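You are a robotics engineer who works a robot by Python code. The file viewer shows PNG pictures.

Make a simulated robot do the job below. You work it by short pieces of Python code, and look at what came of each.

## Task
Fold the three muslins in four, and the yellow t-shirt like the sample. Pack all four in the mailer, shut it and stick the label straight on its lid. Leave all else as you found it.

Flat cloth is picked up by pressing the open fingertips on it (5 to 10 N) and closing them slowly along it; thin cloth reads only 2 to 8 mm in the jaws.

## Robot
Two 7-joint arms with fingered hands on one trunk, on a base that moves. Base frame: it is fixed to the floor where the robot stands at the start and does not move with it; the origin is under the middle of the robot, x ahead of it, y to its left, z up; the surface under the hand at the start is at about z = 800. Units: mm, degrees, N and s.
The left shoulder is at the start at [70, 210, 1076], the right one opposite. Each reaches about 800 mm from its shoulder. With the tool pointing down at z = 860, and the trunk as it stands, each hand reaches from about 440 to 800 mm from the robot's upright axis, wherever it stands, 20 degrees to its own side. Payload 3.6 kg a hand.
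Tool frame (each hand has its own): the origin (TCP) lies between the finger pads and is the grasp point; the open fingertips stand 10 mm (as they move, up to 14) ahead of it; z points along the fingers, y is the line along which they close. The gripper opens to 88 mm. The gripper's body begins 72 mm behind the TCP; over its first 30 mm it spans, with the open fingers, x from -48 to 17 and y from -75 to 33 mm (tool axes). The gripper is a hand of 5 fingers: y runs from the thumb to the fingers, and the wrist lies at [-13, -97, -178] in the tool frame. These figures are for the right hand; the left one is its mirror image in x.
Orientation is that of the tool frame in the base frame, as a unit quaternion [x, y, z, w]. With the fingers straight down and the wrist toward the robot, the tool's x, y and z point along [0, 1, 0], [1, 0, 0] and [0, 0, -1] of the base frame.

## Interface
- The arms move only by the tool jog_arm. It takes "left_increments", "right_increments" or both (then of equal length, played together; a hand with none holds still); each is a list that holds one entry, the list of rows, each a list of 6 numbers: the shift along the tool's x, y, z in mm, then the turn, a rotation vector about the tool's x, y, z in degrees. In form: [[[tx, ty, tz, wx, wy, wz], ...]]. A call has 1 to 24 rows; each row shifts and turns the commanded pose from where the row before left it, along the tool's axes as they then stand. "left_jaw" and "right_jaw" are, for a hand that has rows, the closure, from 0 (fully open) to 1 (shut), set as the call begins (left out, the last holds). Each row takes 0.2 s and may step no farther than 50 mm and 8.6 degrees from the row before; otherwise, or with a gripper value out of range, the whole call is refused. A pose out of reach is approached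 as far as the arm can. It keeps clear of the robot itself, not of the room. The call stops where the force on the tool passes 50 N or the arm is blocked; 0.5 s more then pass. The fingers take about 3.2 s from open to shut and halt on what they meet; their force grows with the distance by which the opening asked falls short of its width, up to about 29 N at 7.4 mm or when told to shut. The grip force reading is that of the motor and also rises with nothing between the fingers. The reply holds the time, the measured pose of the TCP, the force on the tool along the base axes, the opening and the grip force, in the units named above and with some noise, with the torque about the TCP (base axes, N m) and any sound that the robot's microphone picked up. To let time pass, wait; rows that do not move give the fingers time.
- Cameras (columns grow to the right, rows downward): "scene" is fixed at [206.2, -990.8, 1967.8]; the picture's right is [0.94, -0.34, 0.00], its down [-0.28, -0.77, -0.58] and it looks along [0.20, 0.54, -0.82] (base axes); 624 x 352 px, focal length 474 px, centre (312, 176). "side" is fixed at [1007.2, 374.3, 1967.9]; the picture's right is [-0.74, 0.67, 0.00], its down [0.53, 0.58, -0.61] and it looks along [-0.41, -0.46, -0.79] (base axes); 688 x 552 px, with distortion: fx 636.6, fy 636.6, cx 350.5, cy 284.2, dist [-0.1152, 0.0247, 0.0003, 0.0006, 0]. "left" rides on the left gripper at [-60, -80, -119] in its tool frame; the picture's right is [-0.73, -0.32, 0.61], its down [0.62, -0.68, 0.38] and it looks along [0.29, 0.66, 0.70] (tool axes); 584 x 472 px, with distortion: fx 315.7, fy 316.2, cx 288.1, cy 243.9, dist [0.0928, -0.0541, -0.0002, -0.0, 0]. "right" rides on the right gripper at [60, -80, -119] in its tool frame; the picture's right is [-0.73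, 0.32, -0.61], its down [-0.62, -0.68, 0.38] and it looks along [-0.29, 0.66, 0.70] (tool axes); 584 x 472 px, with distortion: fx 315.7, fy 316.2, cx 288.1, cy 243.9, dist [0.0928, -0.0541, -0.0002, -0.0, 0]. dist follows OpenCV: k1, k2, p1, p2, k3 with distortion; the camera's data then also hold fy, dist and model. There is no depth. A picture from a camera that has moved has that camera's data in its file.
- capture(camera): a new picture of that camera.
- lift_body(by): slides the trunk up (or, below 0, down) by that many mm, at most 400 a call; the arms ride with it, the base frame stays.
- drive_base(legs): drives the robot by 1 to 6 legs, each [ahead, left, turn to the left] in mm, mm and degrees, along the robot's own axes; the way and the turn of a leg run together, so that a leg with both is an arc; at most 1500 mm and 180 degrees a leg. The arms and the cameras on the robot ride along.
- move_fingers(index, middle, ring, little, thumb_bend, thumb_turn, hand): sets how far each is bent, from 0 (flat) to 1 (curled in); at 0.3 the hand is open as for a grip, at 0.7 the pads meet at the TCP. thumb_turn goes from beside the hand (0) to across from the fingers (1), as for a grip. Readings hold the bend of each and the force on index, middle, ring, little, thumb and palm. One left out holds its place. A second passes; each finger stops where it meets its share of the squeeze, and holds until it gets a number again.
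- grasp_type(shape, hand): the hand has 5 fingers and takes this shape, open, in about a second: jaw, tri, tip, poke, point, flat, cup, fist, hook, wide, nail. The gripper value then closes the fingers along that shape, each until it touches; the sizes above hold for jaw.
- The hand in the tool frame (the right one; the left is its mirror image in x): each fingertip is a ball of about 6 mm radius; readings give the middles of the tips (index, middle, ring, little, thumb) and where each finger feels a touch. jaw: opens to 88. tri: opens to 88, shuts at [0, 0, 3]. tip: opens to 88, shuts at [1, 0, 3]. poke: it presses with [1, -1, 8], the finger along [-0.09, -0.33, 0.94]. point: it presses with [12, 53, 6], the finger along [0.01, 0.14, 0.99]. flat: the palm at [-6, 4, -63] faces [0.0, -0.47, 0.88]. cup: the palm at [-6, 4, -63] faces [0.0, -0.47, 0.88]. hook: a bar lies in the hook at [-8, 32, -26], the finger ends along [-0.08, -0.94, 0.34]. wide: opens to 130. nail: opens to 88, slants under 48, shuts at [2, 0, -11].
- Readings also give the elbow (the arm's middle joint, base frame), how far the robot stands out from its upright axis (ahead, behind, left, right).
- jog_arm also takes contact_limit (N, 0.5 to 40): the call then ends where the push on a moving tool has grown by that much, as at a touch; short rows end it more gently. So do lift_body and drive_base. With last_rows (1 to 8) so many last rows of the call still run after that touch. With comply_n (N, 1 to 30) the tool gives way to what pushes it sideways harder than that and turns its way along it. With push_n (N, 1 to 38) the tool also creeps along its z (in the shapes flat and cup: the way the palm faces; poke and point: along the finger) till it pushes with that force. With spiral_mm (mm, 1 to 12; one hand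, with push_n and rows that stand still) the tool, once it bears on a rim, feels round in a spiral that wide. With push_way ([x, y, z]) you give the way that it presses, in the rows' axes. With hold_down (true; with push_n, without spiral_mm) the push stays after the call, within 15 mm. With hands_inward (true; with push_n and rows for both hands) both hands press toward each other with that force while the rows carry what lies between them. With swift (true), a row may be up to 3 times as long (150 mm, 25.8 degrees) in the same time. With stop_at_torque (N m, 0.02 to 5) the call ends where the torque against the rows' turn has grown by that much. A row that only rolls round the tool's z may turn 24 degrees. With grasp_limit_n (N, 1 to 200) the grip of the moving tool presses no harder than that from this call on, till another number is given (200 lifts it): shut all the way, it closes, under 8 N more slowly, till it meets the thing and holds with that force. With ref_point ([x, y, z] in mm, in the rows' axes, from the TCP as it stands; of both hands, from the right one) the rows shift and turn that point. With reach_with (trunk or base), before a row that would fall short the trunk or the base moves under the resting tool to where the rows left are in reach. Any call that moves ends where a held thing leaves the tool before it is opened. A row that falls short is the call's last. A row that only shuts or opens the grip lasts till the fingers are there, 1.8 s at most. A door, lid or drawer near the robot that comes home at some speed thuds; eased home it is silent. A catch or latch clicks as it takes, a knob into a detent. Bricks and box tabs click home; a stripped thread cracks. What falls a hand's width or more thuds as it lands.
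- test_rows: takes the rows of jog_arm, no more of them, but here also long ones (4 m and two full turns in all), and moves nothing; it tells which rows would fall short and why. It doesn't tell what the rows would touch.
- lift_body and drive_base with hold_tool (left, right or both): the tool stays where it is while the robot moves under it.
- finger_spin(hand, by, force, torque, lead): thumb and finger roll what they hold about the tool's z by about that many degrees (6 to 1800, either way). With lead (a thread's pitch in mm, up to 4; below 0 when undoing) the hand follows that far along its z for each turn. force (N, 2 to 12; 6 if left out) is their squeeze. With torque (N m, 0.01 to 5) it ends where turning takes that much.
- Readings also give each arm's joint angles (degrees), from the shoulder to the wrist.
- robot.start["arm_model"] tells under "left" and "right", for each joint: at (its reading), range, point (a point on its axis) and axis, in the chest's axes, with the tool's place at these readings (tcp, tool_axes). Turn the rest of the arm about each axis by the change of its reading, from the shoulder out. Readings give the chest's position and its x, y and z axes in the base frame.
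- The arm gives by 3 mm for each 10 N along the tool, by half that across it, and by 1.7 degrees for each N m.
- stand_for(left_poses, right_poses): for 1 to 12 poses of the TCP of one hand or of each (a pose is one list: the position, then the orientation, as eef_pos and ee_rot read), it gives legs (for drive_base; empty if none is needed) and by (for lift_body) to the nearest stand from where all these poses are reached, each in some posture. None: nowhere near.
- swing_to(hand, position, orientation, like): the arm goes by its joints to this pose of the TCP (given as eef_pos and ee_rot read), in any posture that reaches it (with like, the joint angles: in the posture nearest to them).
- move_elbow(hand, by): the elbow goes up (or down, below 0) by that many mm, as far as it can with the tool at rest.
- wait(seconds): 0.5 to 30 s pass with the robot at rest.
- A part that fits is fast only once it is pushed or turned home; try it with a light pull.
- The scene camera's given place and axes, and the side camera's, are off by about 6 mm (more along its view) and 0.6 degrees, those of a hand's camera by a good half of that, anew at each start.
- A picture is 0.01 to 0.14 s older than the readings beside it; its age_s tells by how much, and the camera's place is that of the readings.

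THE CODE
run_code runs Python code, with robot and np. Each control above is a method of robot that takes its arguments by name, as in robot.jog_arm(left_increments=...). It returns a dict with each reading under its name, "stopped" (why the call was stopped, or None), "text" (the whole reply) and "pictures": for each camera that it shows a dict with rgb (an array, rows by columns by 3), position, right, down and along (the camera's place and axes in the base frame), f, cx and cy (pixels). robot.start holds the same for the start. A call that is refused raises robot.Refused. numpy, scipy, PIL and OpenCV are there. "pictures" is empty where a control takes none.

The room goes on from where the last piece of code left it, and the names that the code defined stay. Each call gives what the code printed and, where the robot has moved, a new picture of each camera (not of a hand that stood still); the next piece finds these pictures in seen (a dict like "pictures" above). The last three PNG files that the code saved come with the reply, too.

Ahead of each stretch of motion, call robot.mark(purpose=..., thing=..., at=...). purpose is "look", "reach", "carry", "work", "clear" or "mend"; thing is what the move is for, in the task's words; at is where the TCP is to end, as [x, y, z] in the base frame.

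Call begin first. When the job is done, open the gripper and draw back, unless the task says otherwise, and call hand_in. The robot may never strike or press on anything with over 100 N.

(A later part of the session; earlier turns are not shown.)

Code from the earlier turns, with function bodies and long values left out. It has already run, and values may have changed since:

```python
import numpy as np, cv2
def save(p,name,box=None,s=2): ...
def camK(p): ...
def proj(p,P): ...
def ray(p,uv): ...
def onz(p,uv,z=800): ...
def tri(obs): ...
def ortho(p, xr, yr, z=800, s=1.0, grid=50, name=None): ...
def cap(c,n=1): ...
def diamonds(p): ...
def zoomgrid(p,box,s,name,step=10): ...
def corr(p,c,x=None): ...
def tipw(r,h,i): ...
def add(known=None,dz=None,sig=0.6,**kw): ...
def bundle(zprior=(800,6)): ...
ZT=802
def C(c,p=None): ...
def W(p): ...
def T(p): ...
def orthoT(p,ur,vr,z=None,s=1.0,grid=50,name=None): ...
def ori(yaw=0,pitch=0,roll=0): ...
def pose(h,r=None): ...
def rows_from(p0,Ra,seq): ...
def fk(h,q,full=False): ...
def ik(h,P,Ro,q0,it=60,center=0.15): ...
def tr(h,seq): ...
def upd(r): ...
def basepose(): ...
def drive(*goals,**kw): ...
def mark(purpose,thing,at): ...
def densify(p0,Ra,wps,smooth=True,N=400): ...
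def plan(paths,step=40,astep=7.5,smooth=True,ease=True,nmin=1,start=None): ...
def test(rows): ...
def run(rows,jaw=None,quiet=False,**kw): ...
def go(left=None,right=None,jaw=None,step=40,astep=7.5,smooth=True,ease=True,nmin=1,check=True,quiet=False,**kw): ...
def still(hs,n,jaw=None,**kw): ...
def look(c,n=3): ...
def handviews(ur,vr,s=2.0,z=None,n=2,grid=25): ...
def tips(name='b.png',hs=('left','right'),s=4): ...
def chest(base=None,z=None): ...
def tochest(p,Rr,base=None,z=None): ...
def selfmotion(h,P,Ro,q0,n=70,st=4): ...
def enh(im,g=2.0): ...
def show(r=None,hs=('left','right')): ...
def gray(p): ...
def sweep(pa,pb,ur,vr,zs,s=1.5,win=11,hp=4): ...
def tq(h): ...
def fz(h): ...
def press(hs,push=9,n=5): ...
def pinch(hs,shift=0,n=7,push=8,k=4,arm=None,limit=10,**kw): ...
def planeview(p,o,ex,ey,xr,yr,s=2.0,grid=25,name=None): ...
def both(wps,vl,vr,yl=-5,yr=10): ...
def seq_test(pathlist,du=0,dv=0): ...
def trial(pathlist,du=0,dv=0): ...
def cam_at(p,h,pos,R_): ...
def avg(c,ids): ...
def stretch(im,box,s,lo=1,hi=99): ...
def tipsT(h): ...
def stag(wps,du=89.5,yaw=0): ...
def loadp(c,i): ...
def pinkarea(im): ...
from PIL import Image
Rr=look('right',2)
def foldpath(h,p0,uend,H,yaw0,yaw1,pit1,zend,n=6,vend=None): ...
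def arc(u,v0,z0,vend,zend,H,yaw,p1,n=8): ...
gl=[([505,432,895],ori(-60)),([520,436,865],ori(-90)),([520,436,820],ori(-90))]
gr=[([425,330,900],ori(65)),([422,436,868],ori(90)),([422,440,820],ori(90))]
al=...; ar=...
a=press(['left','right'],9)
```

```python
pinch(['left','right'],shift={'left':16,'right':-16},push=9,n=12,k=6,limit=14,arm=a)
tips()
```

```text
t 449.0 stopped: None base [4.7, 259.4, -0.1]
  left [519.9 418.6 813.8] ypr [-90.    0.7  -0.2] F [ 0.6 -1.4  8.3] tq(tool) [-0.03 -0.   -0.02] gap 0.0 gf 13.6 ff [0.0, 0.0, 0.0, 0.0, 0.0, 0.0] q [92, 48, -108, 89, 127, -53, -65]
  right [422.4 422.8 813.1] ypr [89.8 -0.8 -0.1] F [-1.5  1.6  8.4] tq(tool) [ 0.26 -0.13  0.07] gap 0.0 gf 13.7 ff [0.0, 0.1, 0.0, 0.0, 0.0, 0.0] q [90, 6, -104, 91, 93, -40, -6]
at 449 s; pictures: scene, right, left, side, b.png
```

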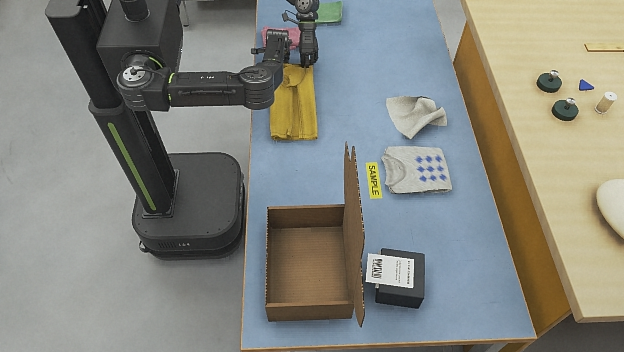

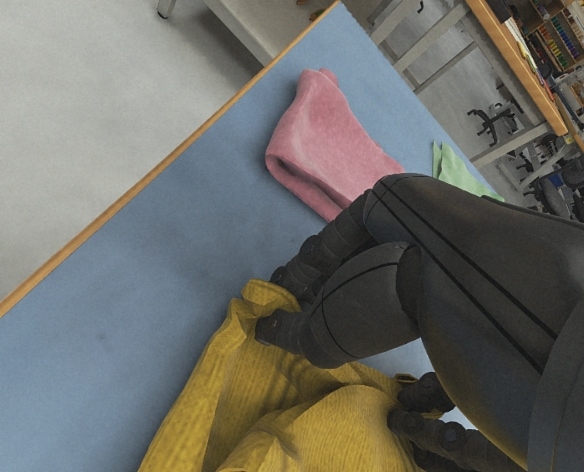

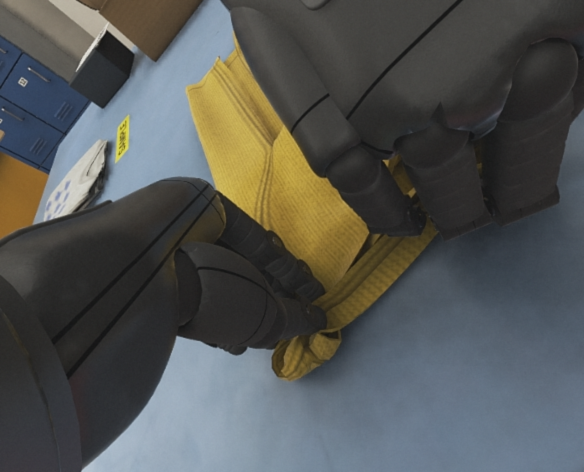

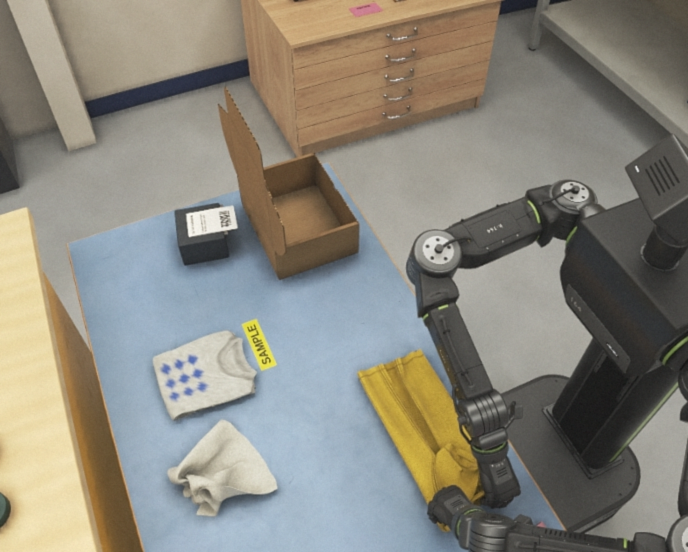

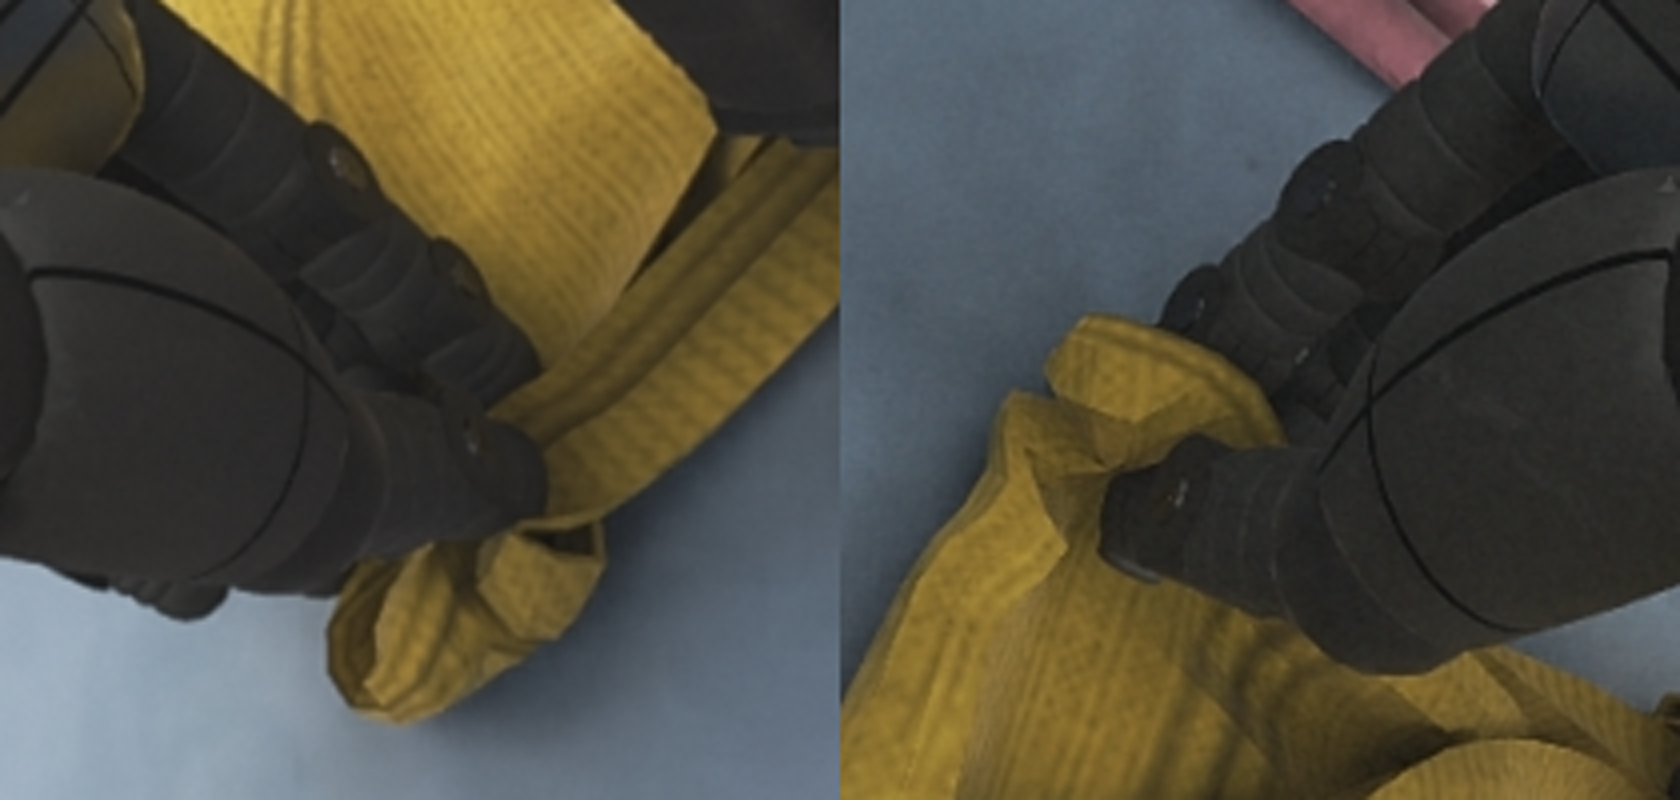

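```python
mark('work','yellow t-shirt',[422,116,838])
al=arc(520,418,814,116,838,122,-90,-25); ar=arc(422,422,813,116,838,122,90,30)
go(left=al[:4],right=ar[:4],step=32)
sc=look('scene',3); sd=look('side',3)
save(sc,'a.png',(240,40,360,160),7); save(sd,'c.png',(330,320,540,552),4)
```

```text
t 452.0 stopped: None base [4.7, 259.4, -0.1]
  left [520.  267.5 942.7] ypr [-89.9 -12.8  -0.4] F [-0.7 -0.   0.3] tq(tool) [-0.01 -0.    0.02] gap 0.0 gf 14.2 ff [0.1, 0.0, 0.0, 0.0, 0.0, 0.1] q [110, 21, -107, 84, 124, -63, -36]
  right [422.3 269.7 943. ] ypr [90.  14.9  0.2] F [-0.1  2.1 -1.3] tq(tool) [ 0.09 -0.05  0.03] gap 0.0 gf 13.9 ff [0.0, 0.0, 0.0, 0.0, 0.0, 0.0] q [92, 43, -88, 116, 113, -43, -26]
at 453 s; pictures: scene, right, left, side, a.png, c.png
```

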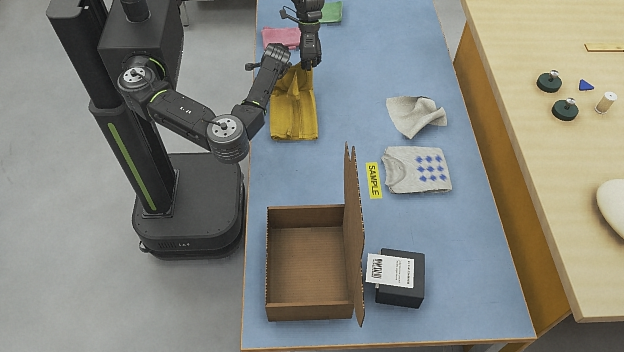

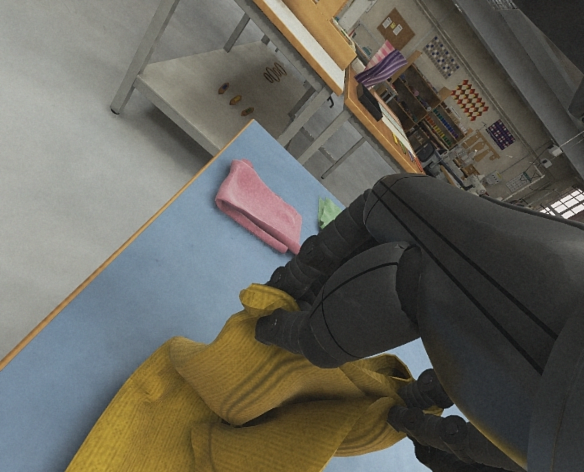

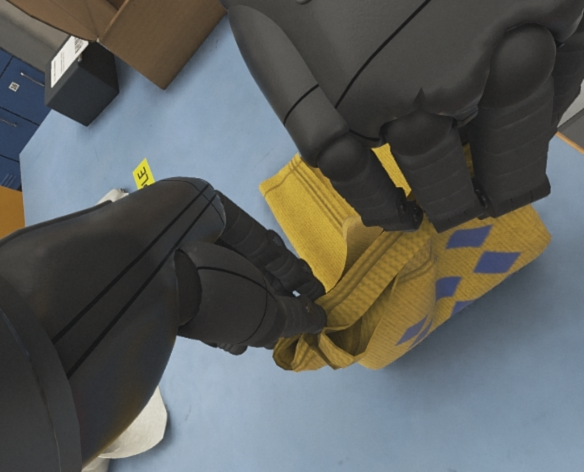

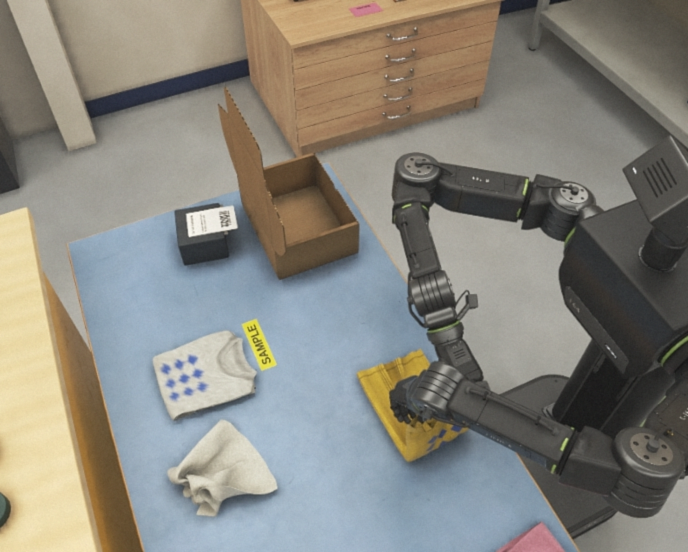

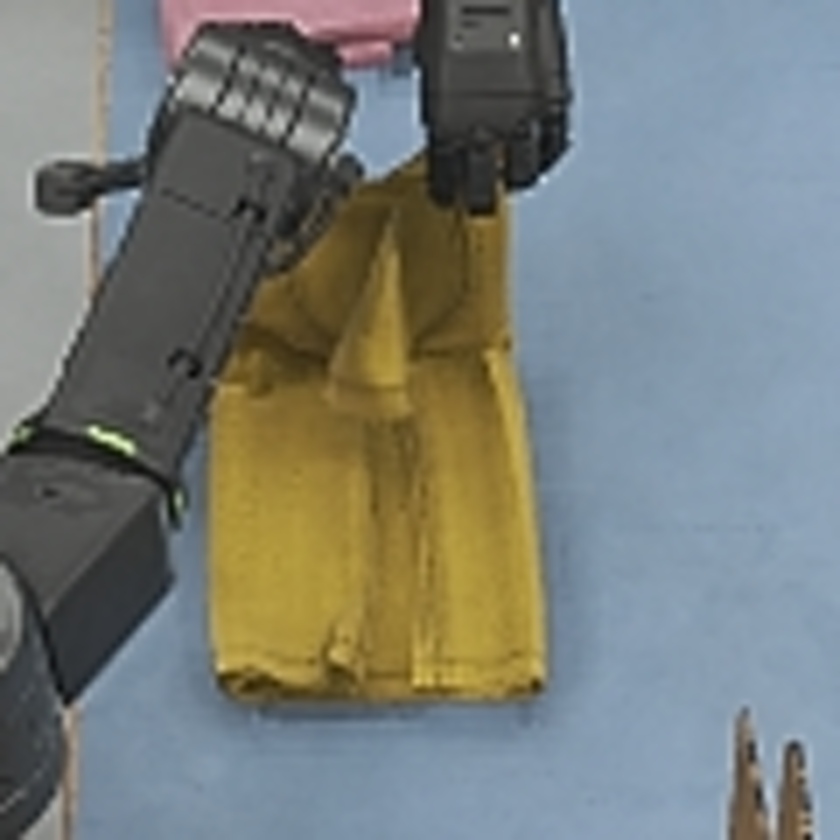

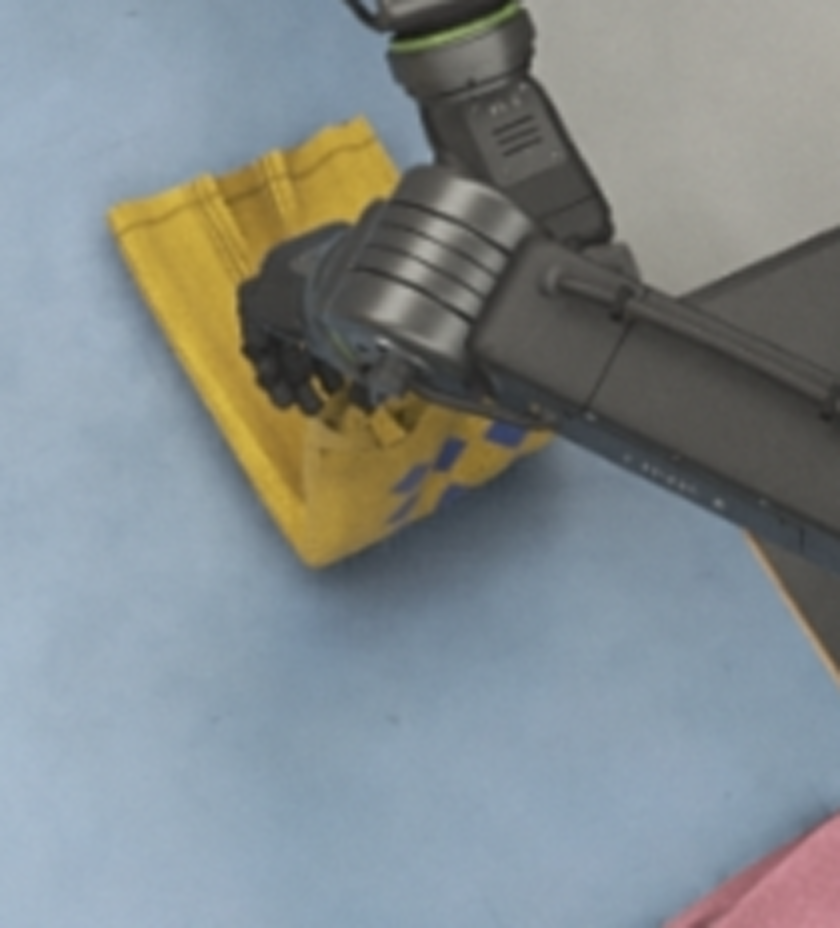

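```python
wp=[(215,930,.62),(168,902,.75),(135,868,.88),(120,840,1)]
go(left=[([520,v,z],ori(-90,-25*s)) for v,z,s in wp],right=[([422,v,z],ori(90,30*s)) for v,z,s in wp],step=28)
sc=look('scene',3); sd=look('side',3)
orthoT(sc,(360,620),(10,330),ZT+15,2.6,25,'b.png');orthoT(sd,(360,620),(10,330),ZT+15,2.6,25,'c.png')
```

```text
t 459.8 stopped: None base [4.7, 259.4, -0.1]
  left [520.1 119.4 840.1] ypr [-90.2 -24.9   0.1] F [ 0.4 -0.5  0.2] tq(tool) [ 0.04 -0.1   0.1 ] gap 0.0 gf 14.4 ff [0.1, 0.1, 0.0, 0.0, 0.0, 0.1] q [92, -13, -102, 50, 105, -71, -30]
  right [422.9 120.5 839. ] ypr [90.2 30.1 -0.2] F [-0.5  1.3 -0.4] tq(tool) [ 0.03 -0.12  0.07] gap 0.0 gf 14.2 ff [0.0, 0.1, 0.1, 0.0, 0.0, 0.0] q [59, 67, -76, 109, 142, -47, -83]
at 461 s; pictures: scene, right, left, side, b.png, c.png
```

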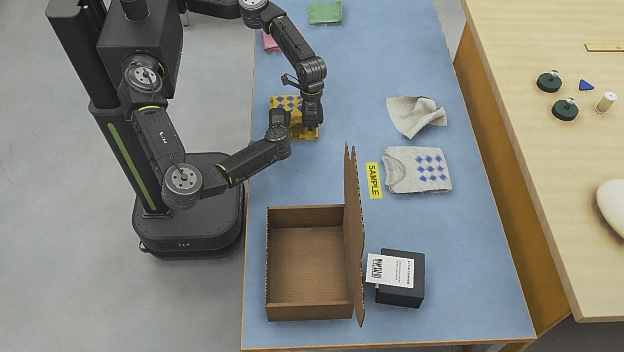

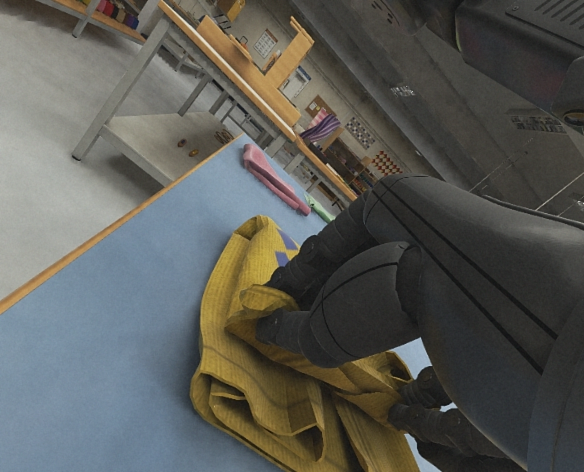

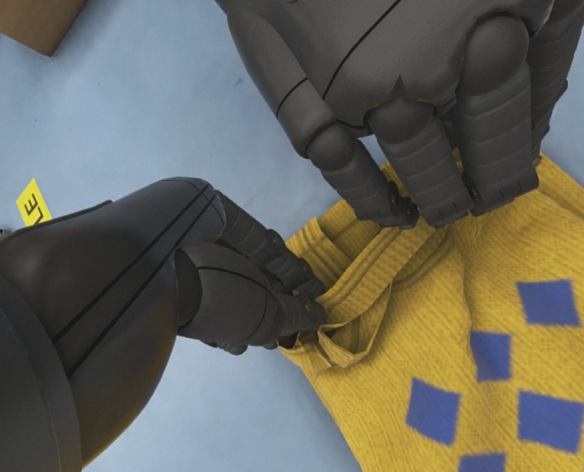

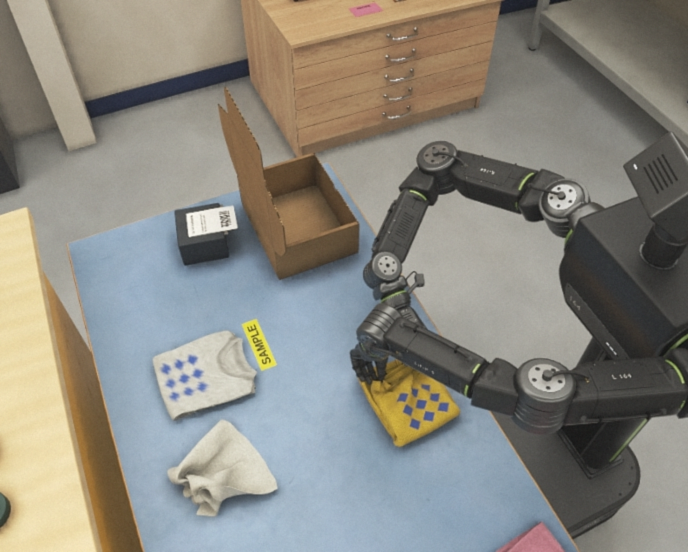

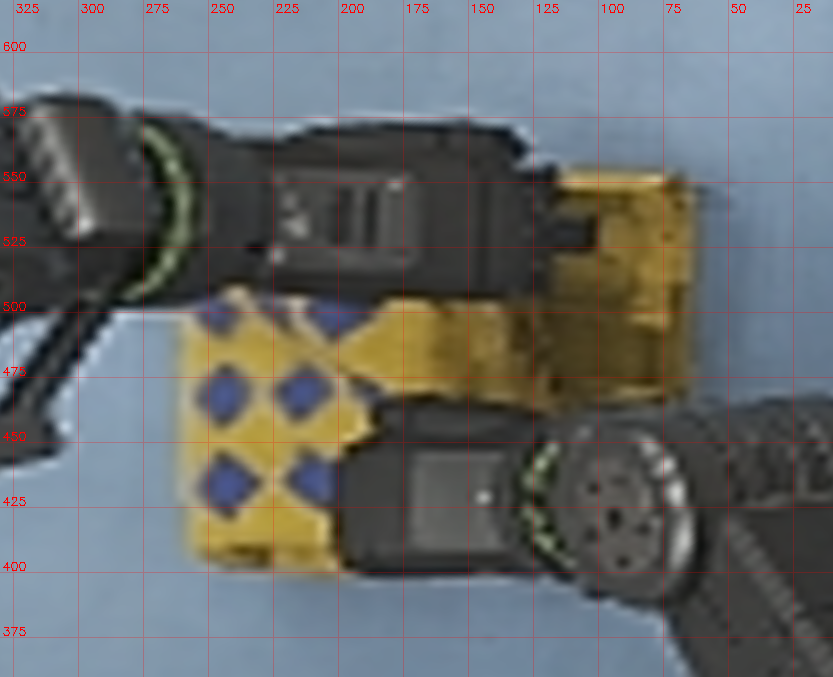

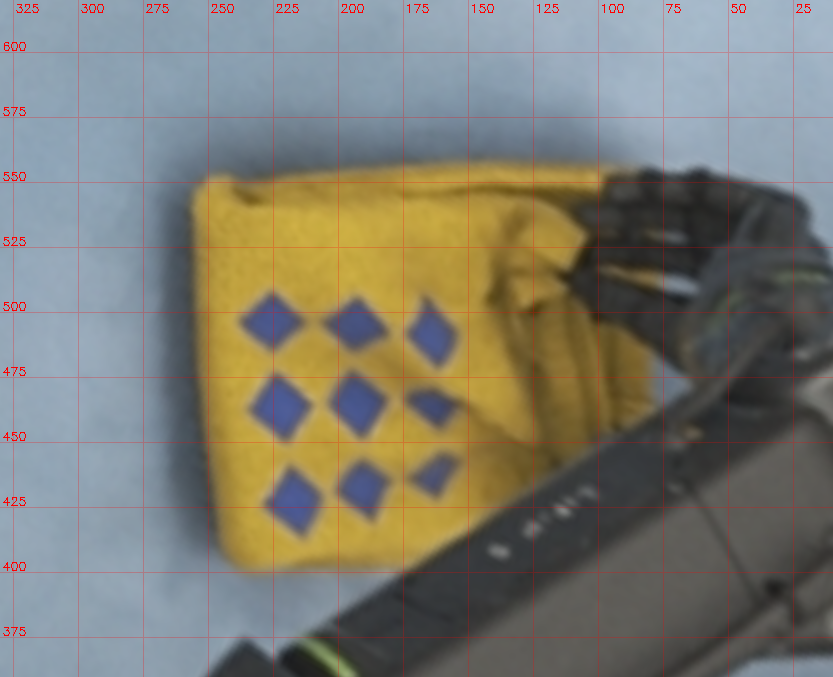

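```python
mark('clear','yellow t-shirt',[425,40,900])
wp=[(112,840,.8),(92,839,.4),(66,837,0)]
go(left=[([523,v,z],ori(-90,-25*s)) for v,z,s in wp],right=[([424,v,z],ori(90,30*s)) for v,z,s in wp],jaw=0.62,step=7,ease=False,quiet=True)
go(left=[([525,60,865],ori(-88,0)),([560,190,935],ori(-50,0))],right=[([424,55,865],ori(88,0)),([450,10,935],ori(55,0))],step=35)
sc=look('scene',3); sd=look('side',3)
orthoT(sc,(360,620),(10,330),ZT+15,2.6,25,'b.png');orthoT(sd,(360,620),(10,330),ZT+15,2.6,25,'c.png')
```

```text
t 465.4 stopped: None base [4.7, 259.4, -0.1]
  left [559.2 191.  934.4] ypr [-49.8   0.    0.2] F [-1. -0.  0.] tq(tool) [-0.08  0.11 -0.06] gap 30.8 gf 0.0 ff [0.1, 0.0, 0.0, 0.1, 0.1, 0.0] q [100, 18, -97, 88, 85, -52, 25]
  right [450.1   9.7 934.6] ypr [55.3 -0.2  0.3] F [-1.7  1.  -0.7] tq(tool) [-0.04 -0.22  0.14] gap 34.3 gf 0.1 ff [0.1, 0.0, 0.0, 0.1, 0.0, 0.0] q [88, 78, -80, 119, 103, -61, -16]
at 465 s; pictures: scene, right, left, side, b.png, c.png
```

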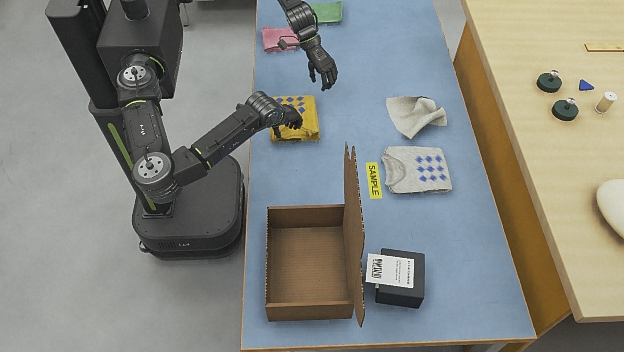

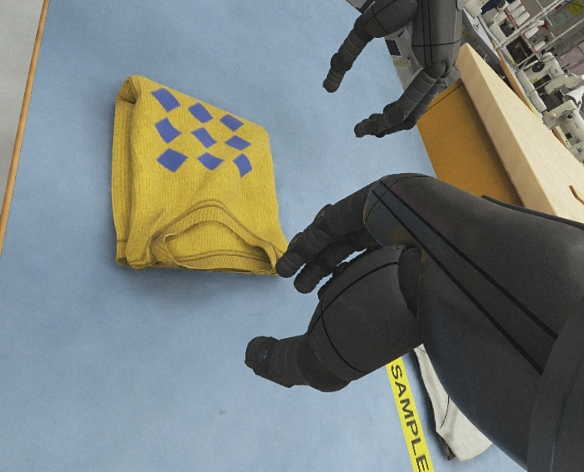

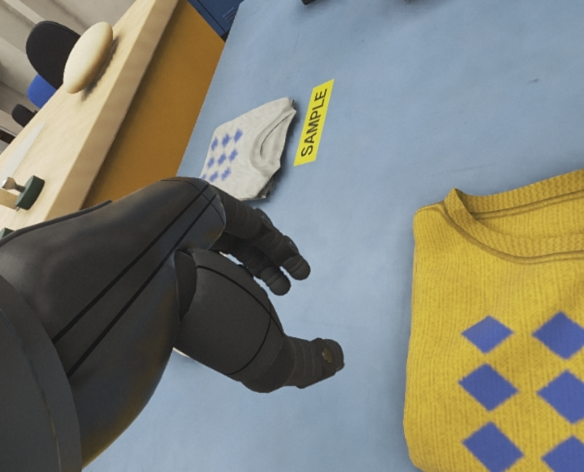

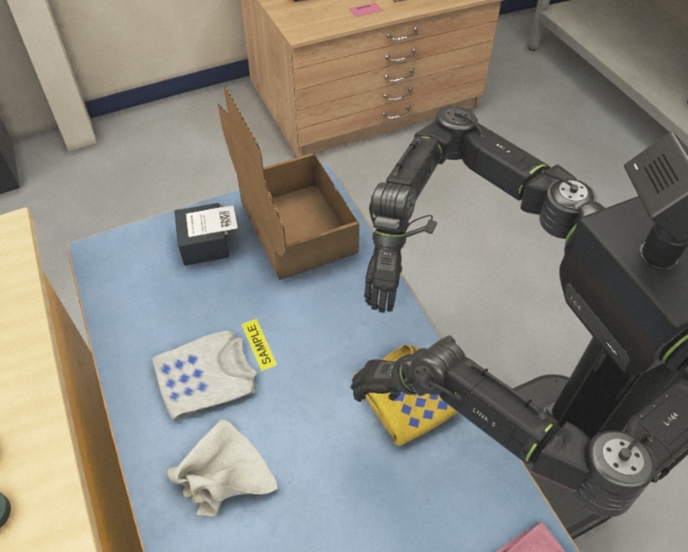

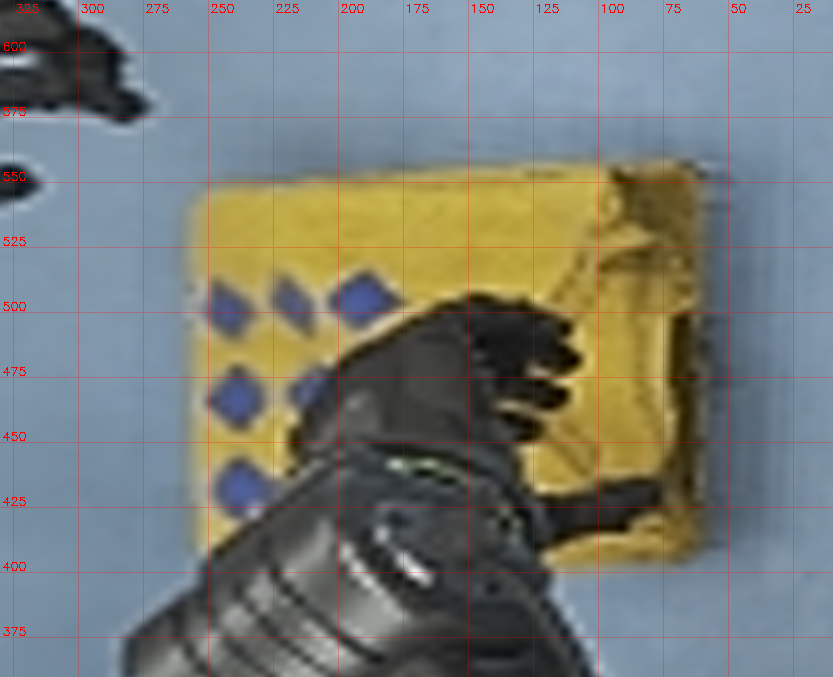

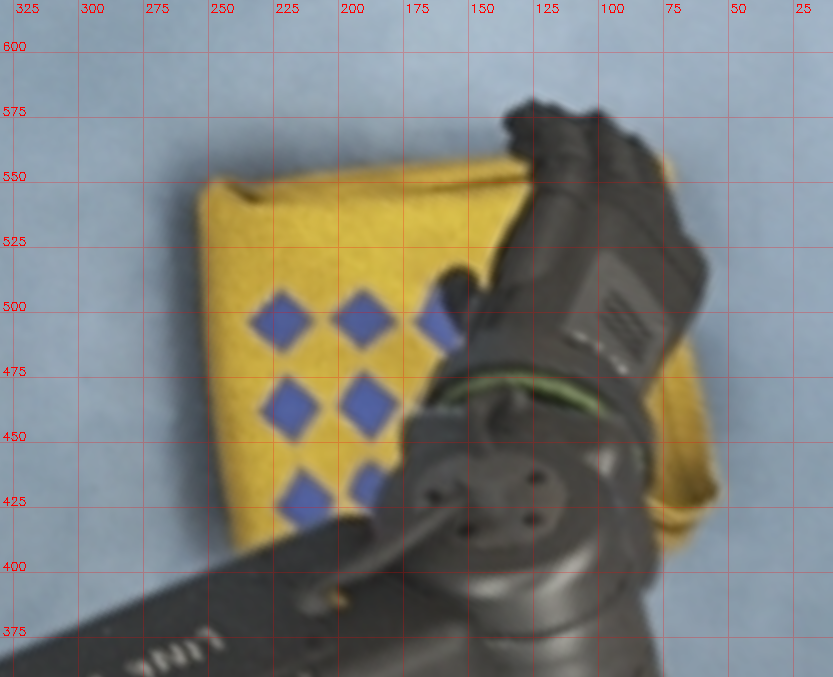

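```python
sc=look('scene',6); sd=look('side',6)
orthoT(sc,(740,1010),(10,290),ZT+2,3.2,25,'a.png');orthoT(sd,(740,1010),(10,290),ZT+2,3.2,25,'b.png')
import cv2
im=np.asarray(sd['rgb'])[410:525,155:290].astype(float)
im=np.clip((im-110)*2.4,0,255).astype(np.uint8)
Image.fromarray(im).resize((135*7,115*7),Image.BICUBIC).save('c.png')
```

```text
at 465 s; pictures: a.png, b.png, c.png
```

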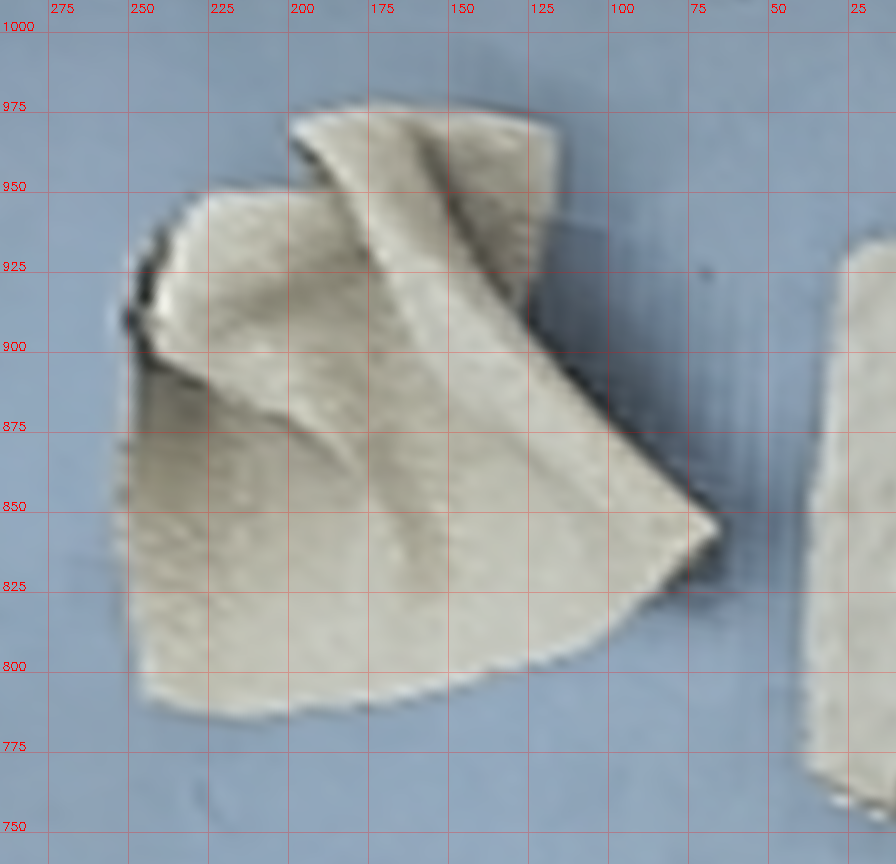

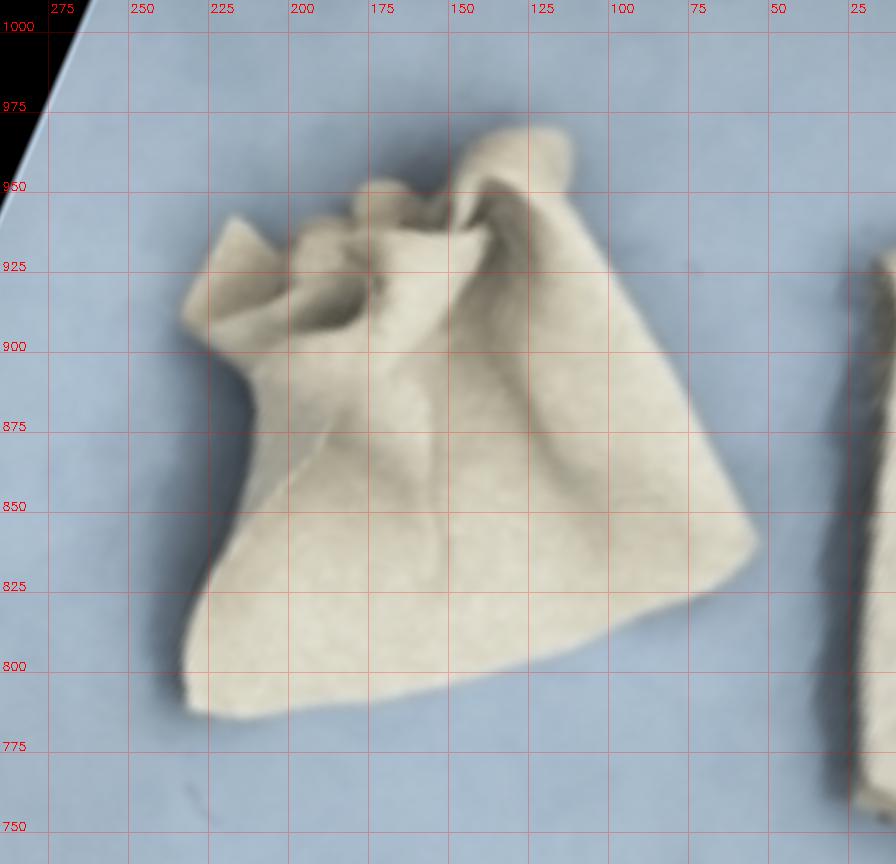

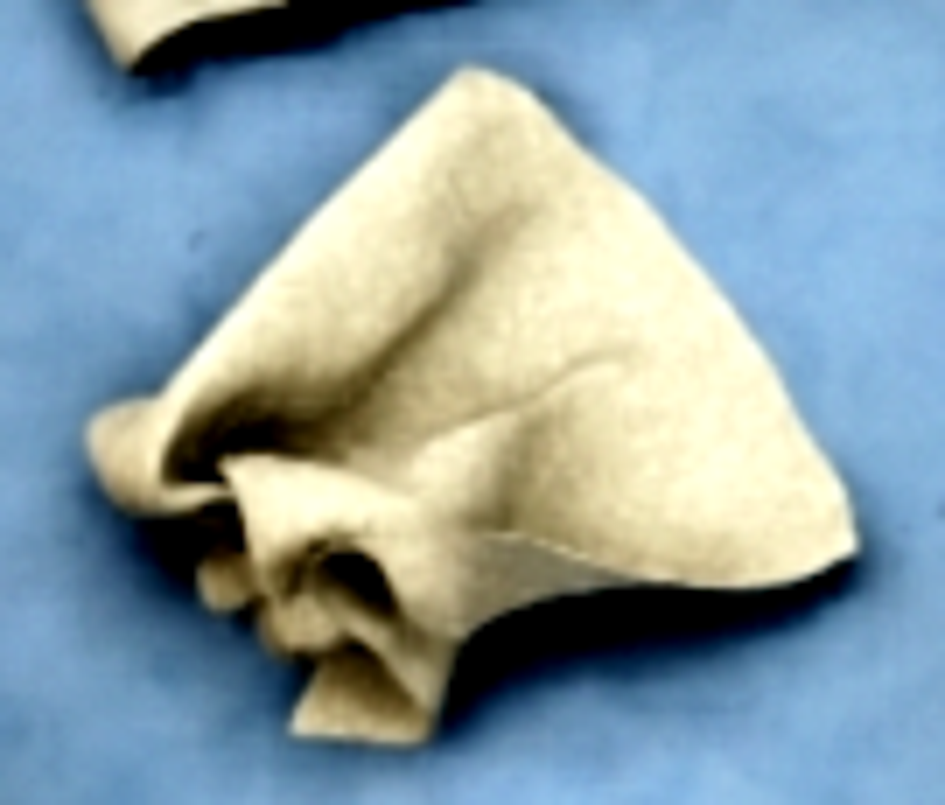

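```python
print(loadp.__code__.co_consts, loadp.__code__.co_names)
import glob,os
fs=sorted(glob.glob(os.path.dirname(sc.get('file','')) + '/*')) if sc.get('file') else []
print(sc.keys(), fs[-10:])
im=np.asarray(Rr['rgb'])[0:160,195:365].astype(float)
im=np.clip((im-70)*2.0,0,255).astype(np.uint8)
Image.fromarray(im).resize((170*6,160*6),Image.BICUBIC).save('a.png')
```

```text
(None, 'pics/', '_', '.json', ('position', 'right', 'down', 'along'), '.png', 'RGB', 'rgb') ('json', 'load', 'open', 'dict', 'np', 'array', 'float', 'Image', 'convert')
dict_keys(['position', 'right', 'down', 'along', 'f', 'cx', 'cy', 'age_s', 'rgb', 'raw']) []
at 465 s; pictures: a.png
```

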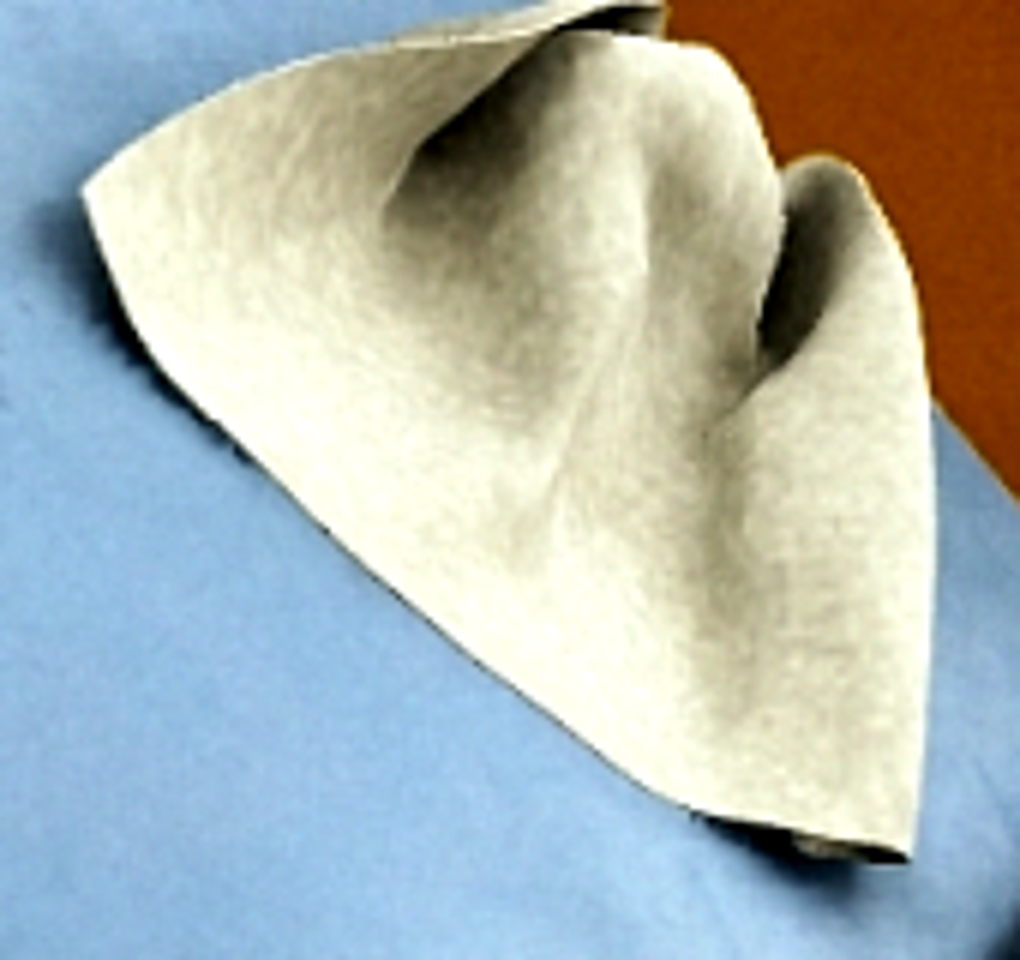

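```python
mark('reach','white muslin',[797,228,812])
drive((100,400,0))
print(pose('left')[0],pose('right')[0])
gr=[([720,235,905],ori(-10,5)),([792,232,875],ori(-40,10))]
gl=[([720,470,900],ori(-35,0))]
trial([{'left':gl,'right':gr},{'right':[([797,228,812],ori(-42,0))]}])
```

```text
t 467.2 stopped: None base [101.9, 400.1, 0.2]
  left [656.  333.5 934.3] ypr [-49.5  -0.   -0.1] F [-0.6  0.5  0.1] tq(tool) [-0.09  0.01 -0.01] gap 30.8 gf 0.2 ff [0.1, 0.1, 0.1, 0.0, 0.0, 0.0] q [100, 18, -97, 87, 86, -52, 24]
  right [547.  152.5 934.3] ypr [55.5 -0.3  0.3] F [-1.2  0.8  0.1] tq(tool) [-0.   -0.19  0.09] gap 34.3 gf 0.1 ff [0.1, 0.0, 0.0, 0.0, 0.1, 0.0] q [88, 78, -80, 119, 103, -61, -16]
[656.03608953 333.48999871 934.3       ] [546.99865982 152.50165952 934.3       ]
Traceback (most recent call last):
  File "code149", line 6, in <module>
    trial([{'left':gl,'right':gr},{'right':[([797,228,812],ori(-42,0))]}])
    ~~~~~^^^^^^^^^^^^^^^^^^^^^^^^^^^^^^^^^^^^^^^^^^^^^^^^^^^^^^^^^^^^^^^^^
  File "code75", line 13, in trial
    r=robot.test_rows(**{h+'_increments':[rs] for h,rs in rows.items() if rs})
Refused: give rows for one hand, or as many for the one as for the other
at 467 s; pictures: scene, right, left, side
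```

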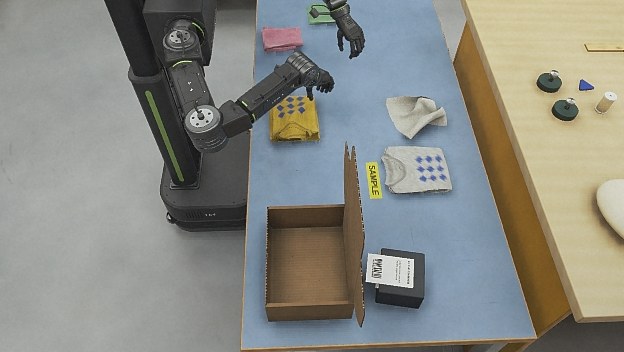

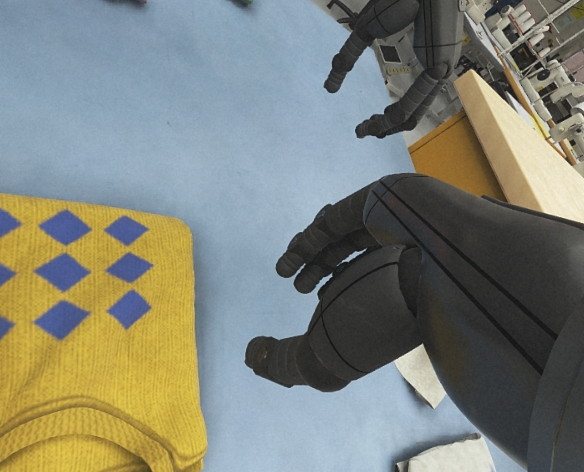

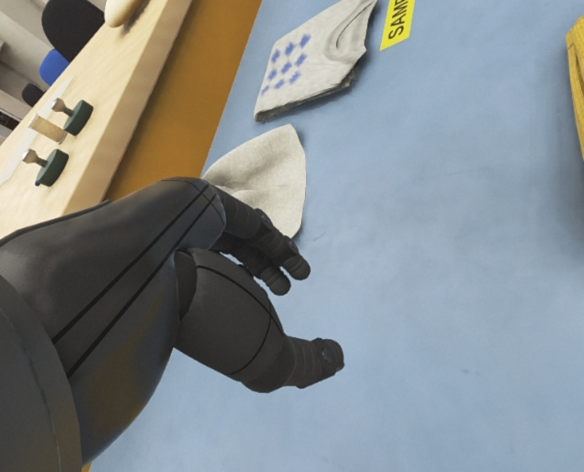

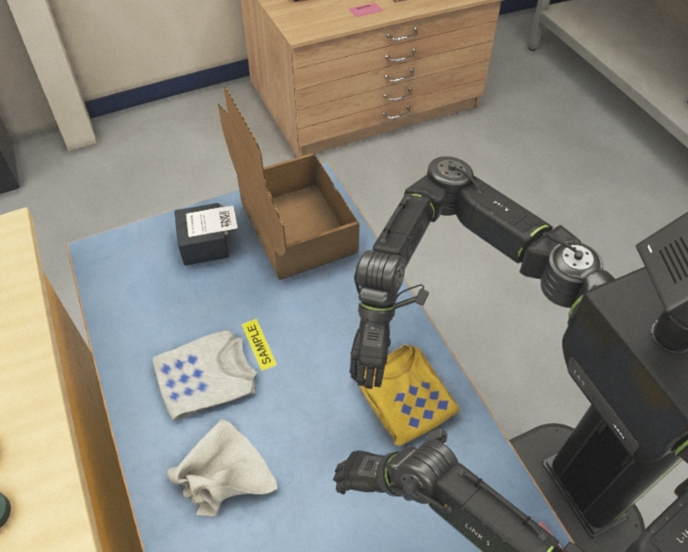

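```python
gr=[([700,215,910],ori(5,5)),([790,234,868],ori(-36,6))]
gl=[([700,430,920],ori(-40,0)),([740,470,900],ori(-32,0))]
trial([{'left':gl,'right':gr},{'left':[gl[-1]],'right':[([797,228,812],ori(-40,0))]}])
```

```text
every row is in reach
left fingertips at the last pose, as now bent (base frame): [[857.0, 204.0, 897.0], [869.0, 212.0, 898.0], [879.0, 221.0, 901.0], [890.0, 228.0, 912.0], [831.0, 242.0, 898.0]]
right fingertips at the last pose, as now bent (base frame): [[844.0, -41.0, 809.0], [832.0, -48.0, 809.0], [821.0, -56.0, 812.0], [811.0, -65.0, 822.0], [815.0, -4.0, 810.0]]
at 467 s; pictures: scene, side
```

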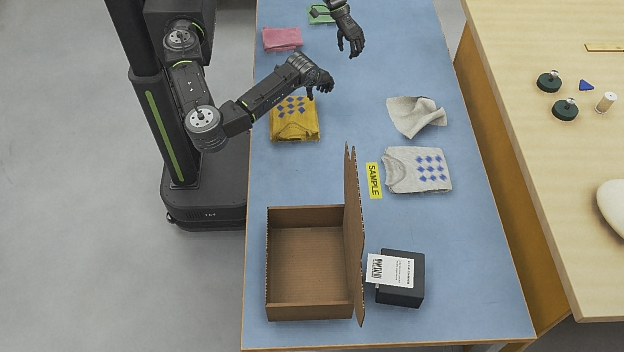

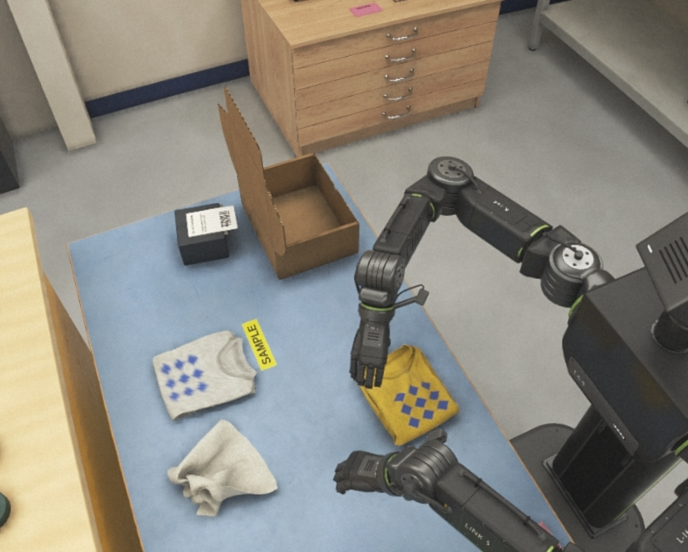

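```python
go(left=gl,right=gr,jaw=0.6,step=40)
L=look('left',3); Rr=look('right',3)
def crop(p,box,s,name,lo=60,g=1.7):
    im=np.asarray(p['rgb'])[box[1]:box[3],box[0]:box[2]].astype(float)
    im=np.clip((im-lo)*g,0,255).astype(np.uint8)
    Image.fromarray(im).resize((int(im.shape[1]*s),int(im.shape[0]*s)),Image.BICUBIC).save(name)
crop(L,(170,40,400,230),4.5,'a.png'); crop(Rr,(120,60,420,400),3,'b.png')
```

```text
t 471.2 stopped: None base [102.0, 400.2, 0.2]
  left [739.5 470.  900.2] ypr [-32.1  -0.1   0. ] F [-0.8  0.5  0.7] tq(tool) [-0.08  0.01 -0.  ] gap 32.5 gf 0.0 ff [0.0, 0.1, 0.1, 0.1, 0.0, 0.0] q [96, 29, -100, 79, 83, -50, 23]
  right [789.5 233.5 868.5] ypr [-36.    6.1  -0.1] F [-1.1  1.1  0.5] tq(tool) [-0.13 -0.07  0.01] gap 35.7 gf 0.0 ff [0.1, 0.1, 0.0, 0.0, 0.1, 0.0] q [94, 22, -105, 69, 54, -77, 92]
at 471 s; pictures: scene, right, left, side, a.png, b.png
```

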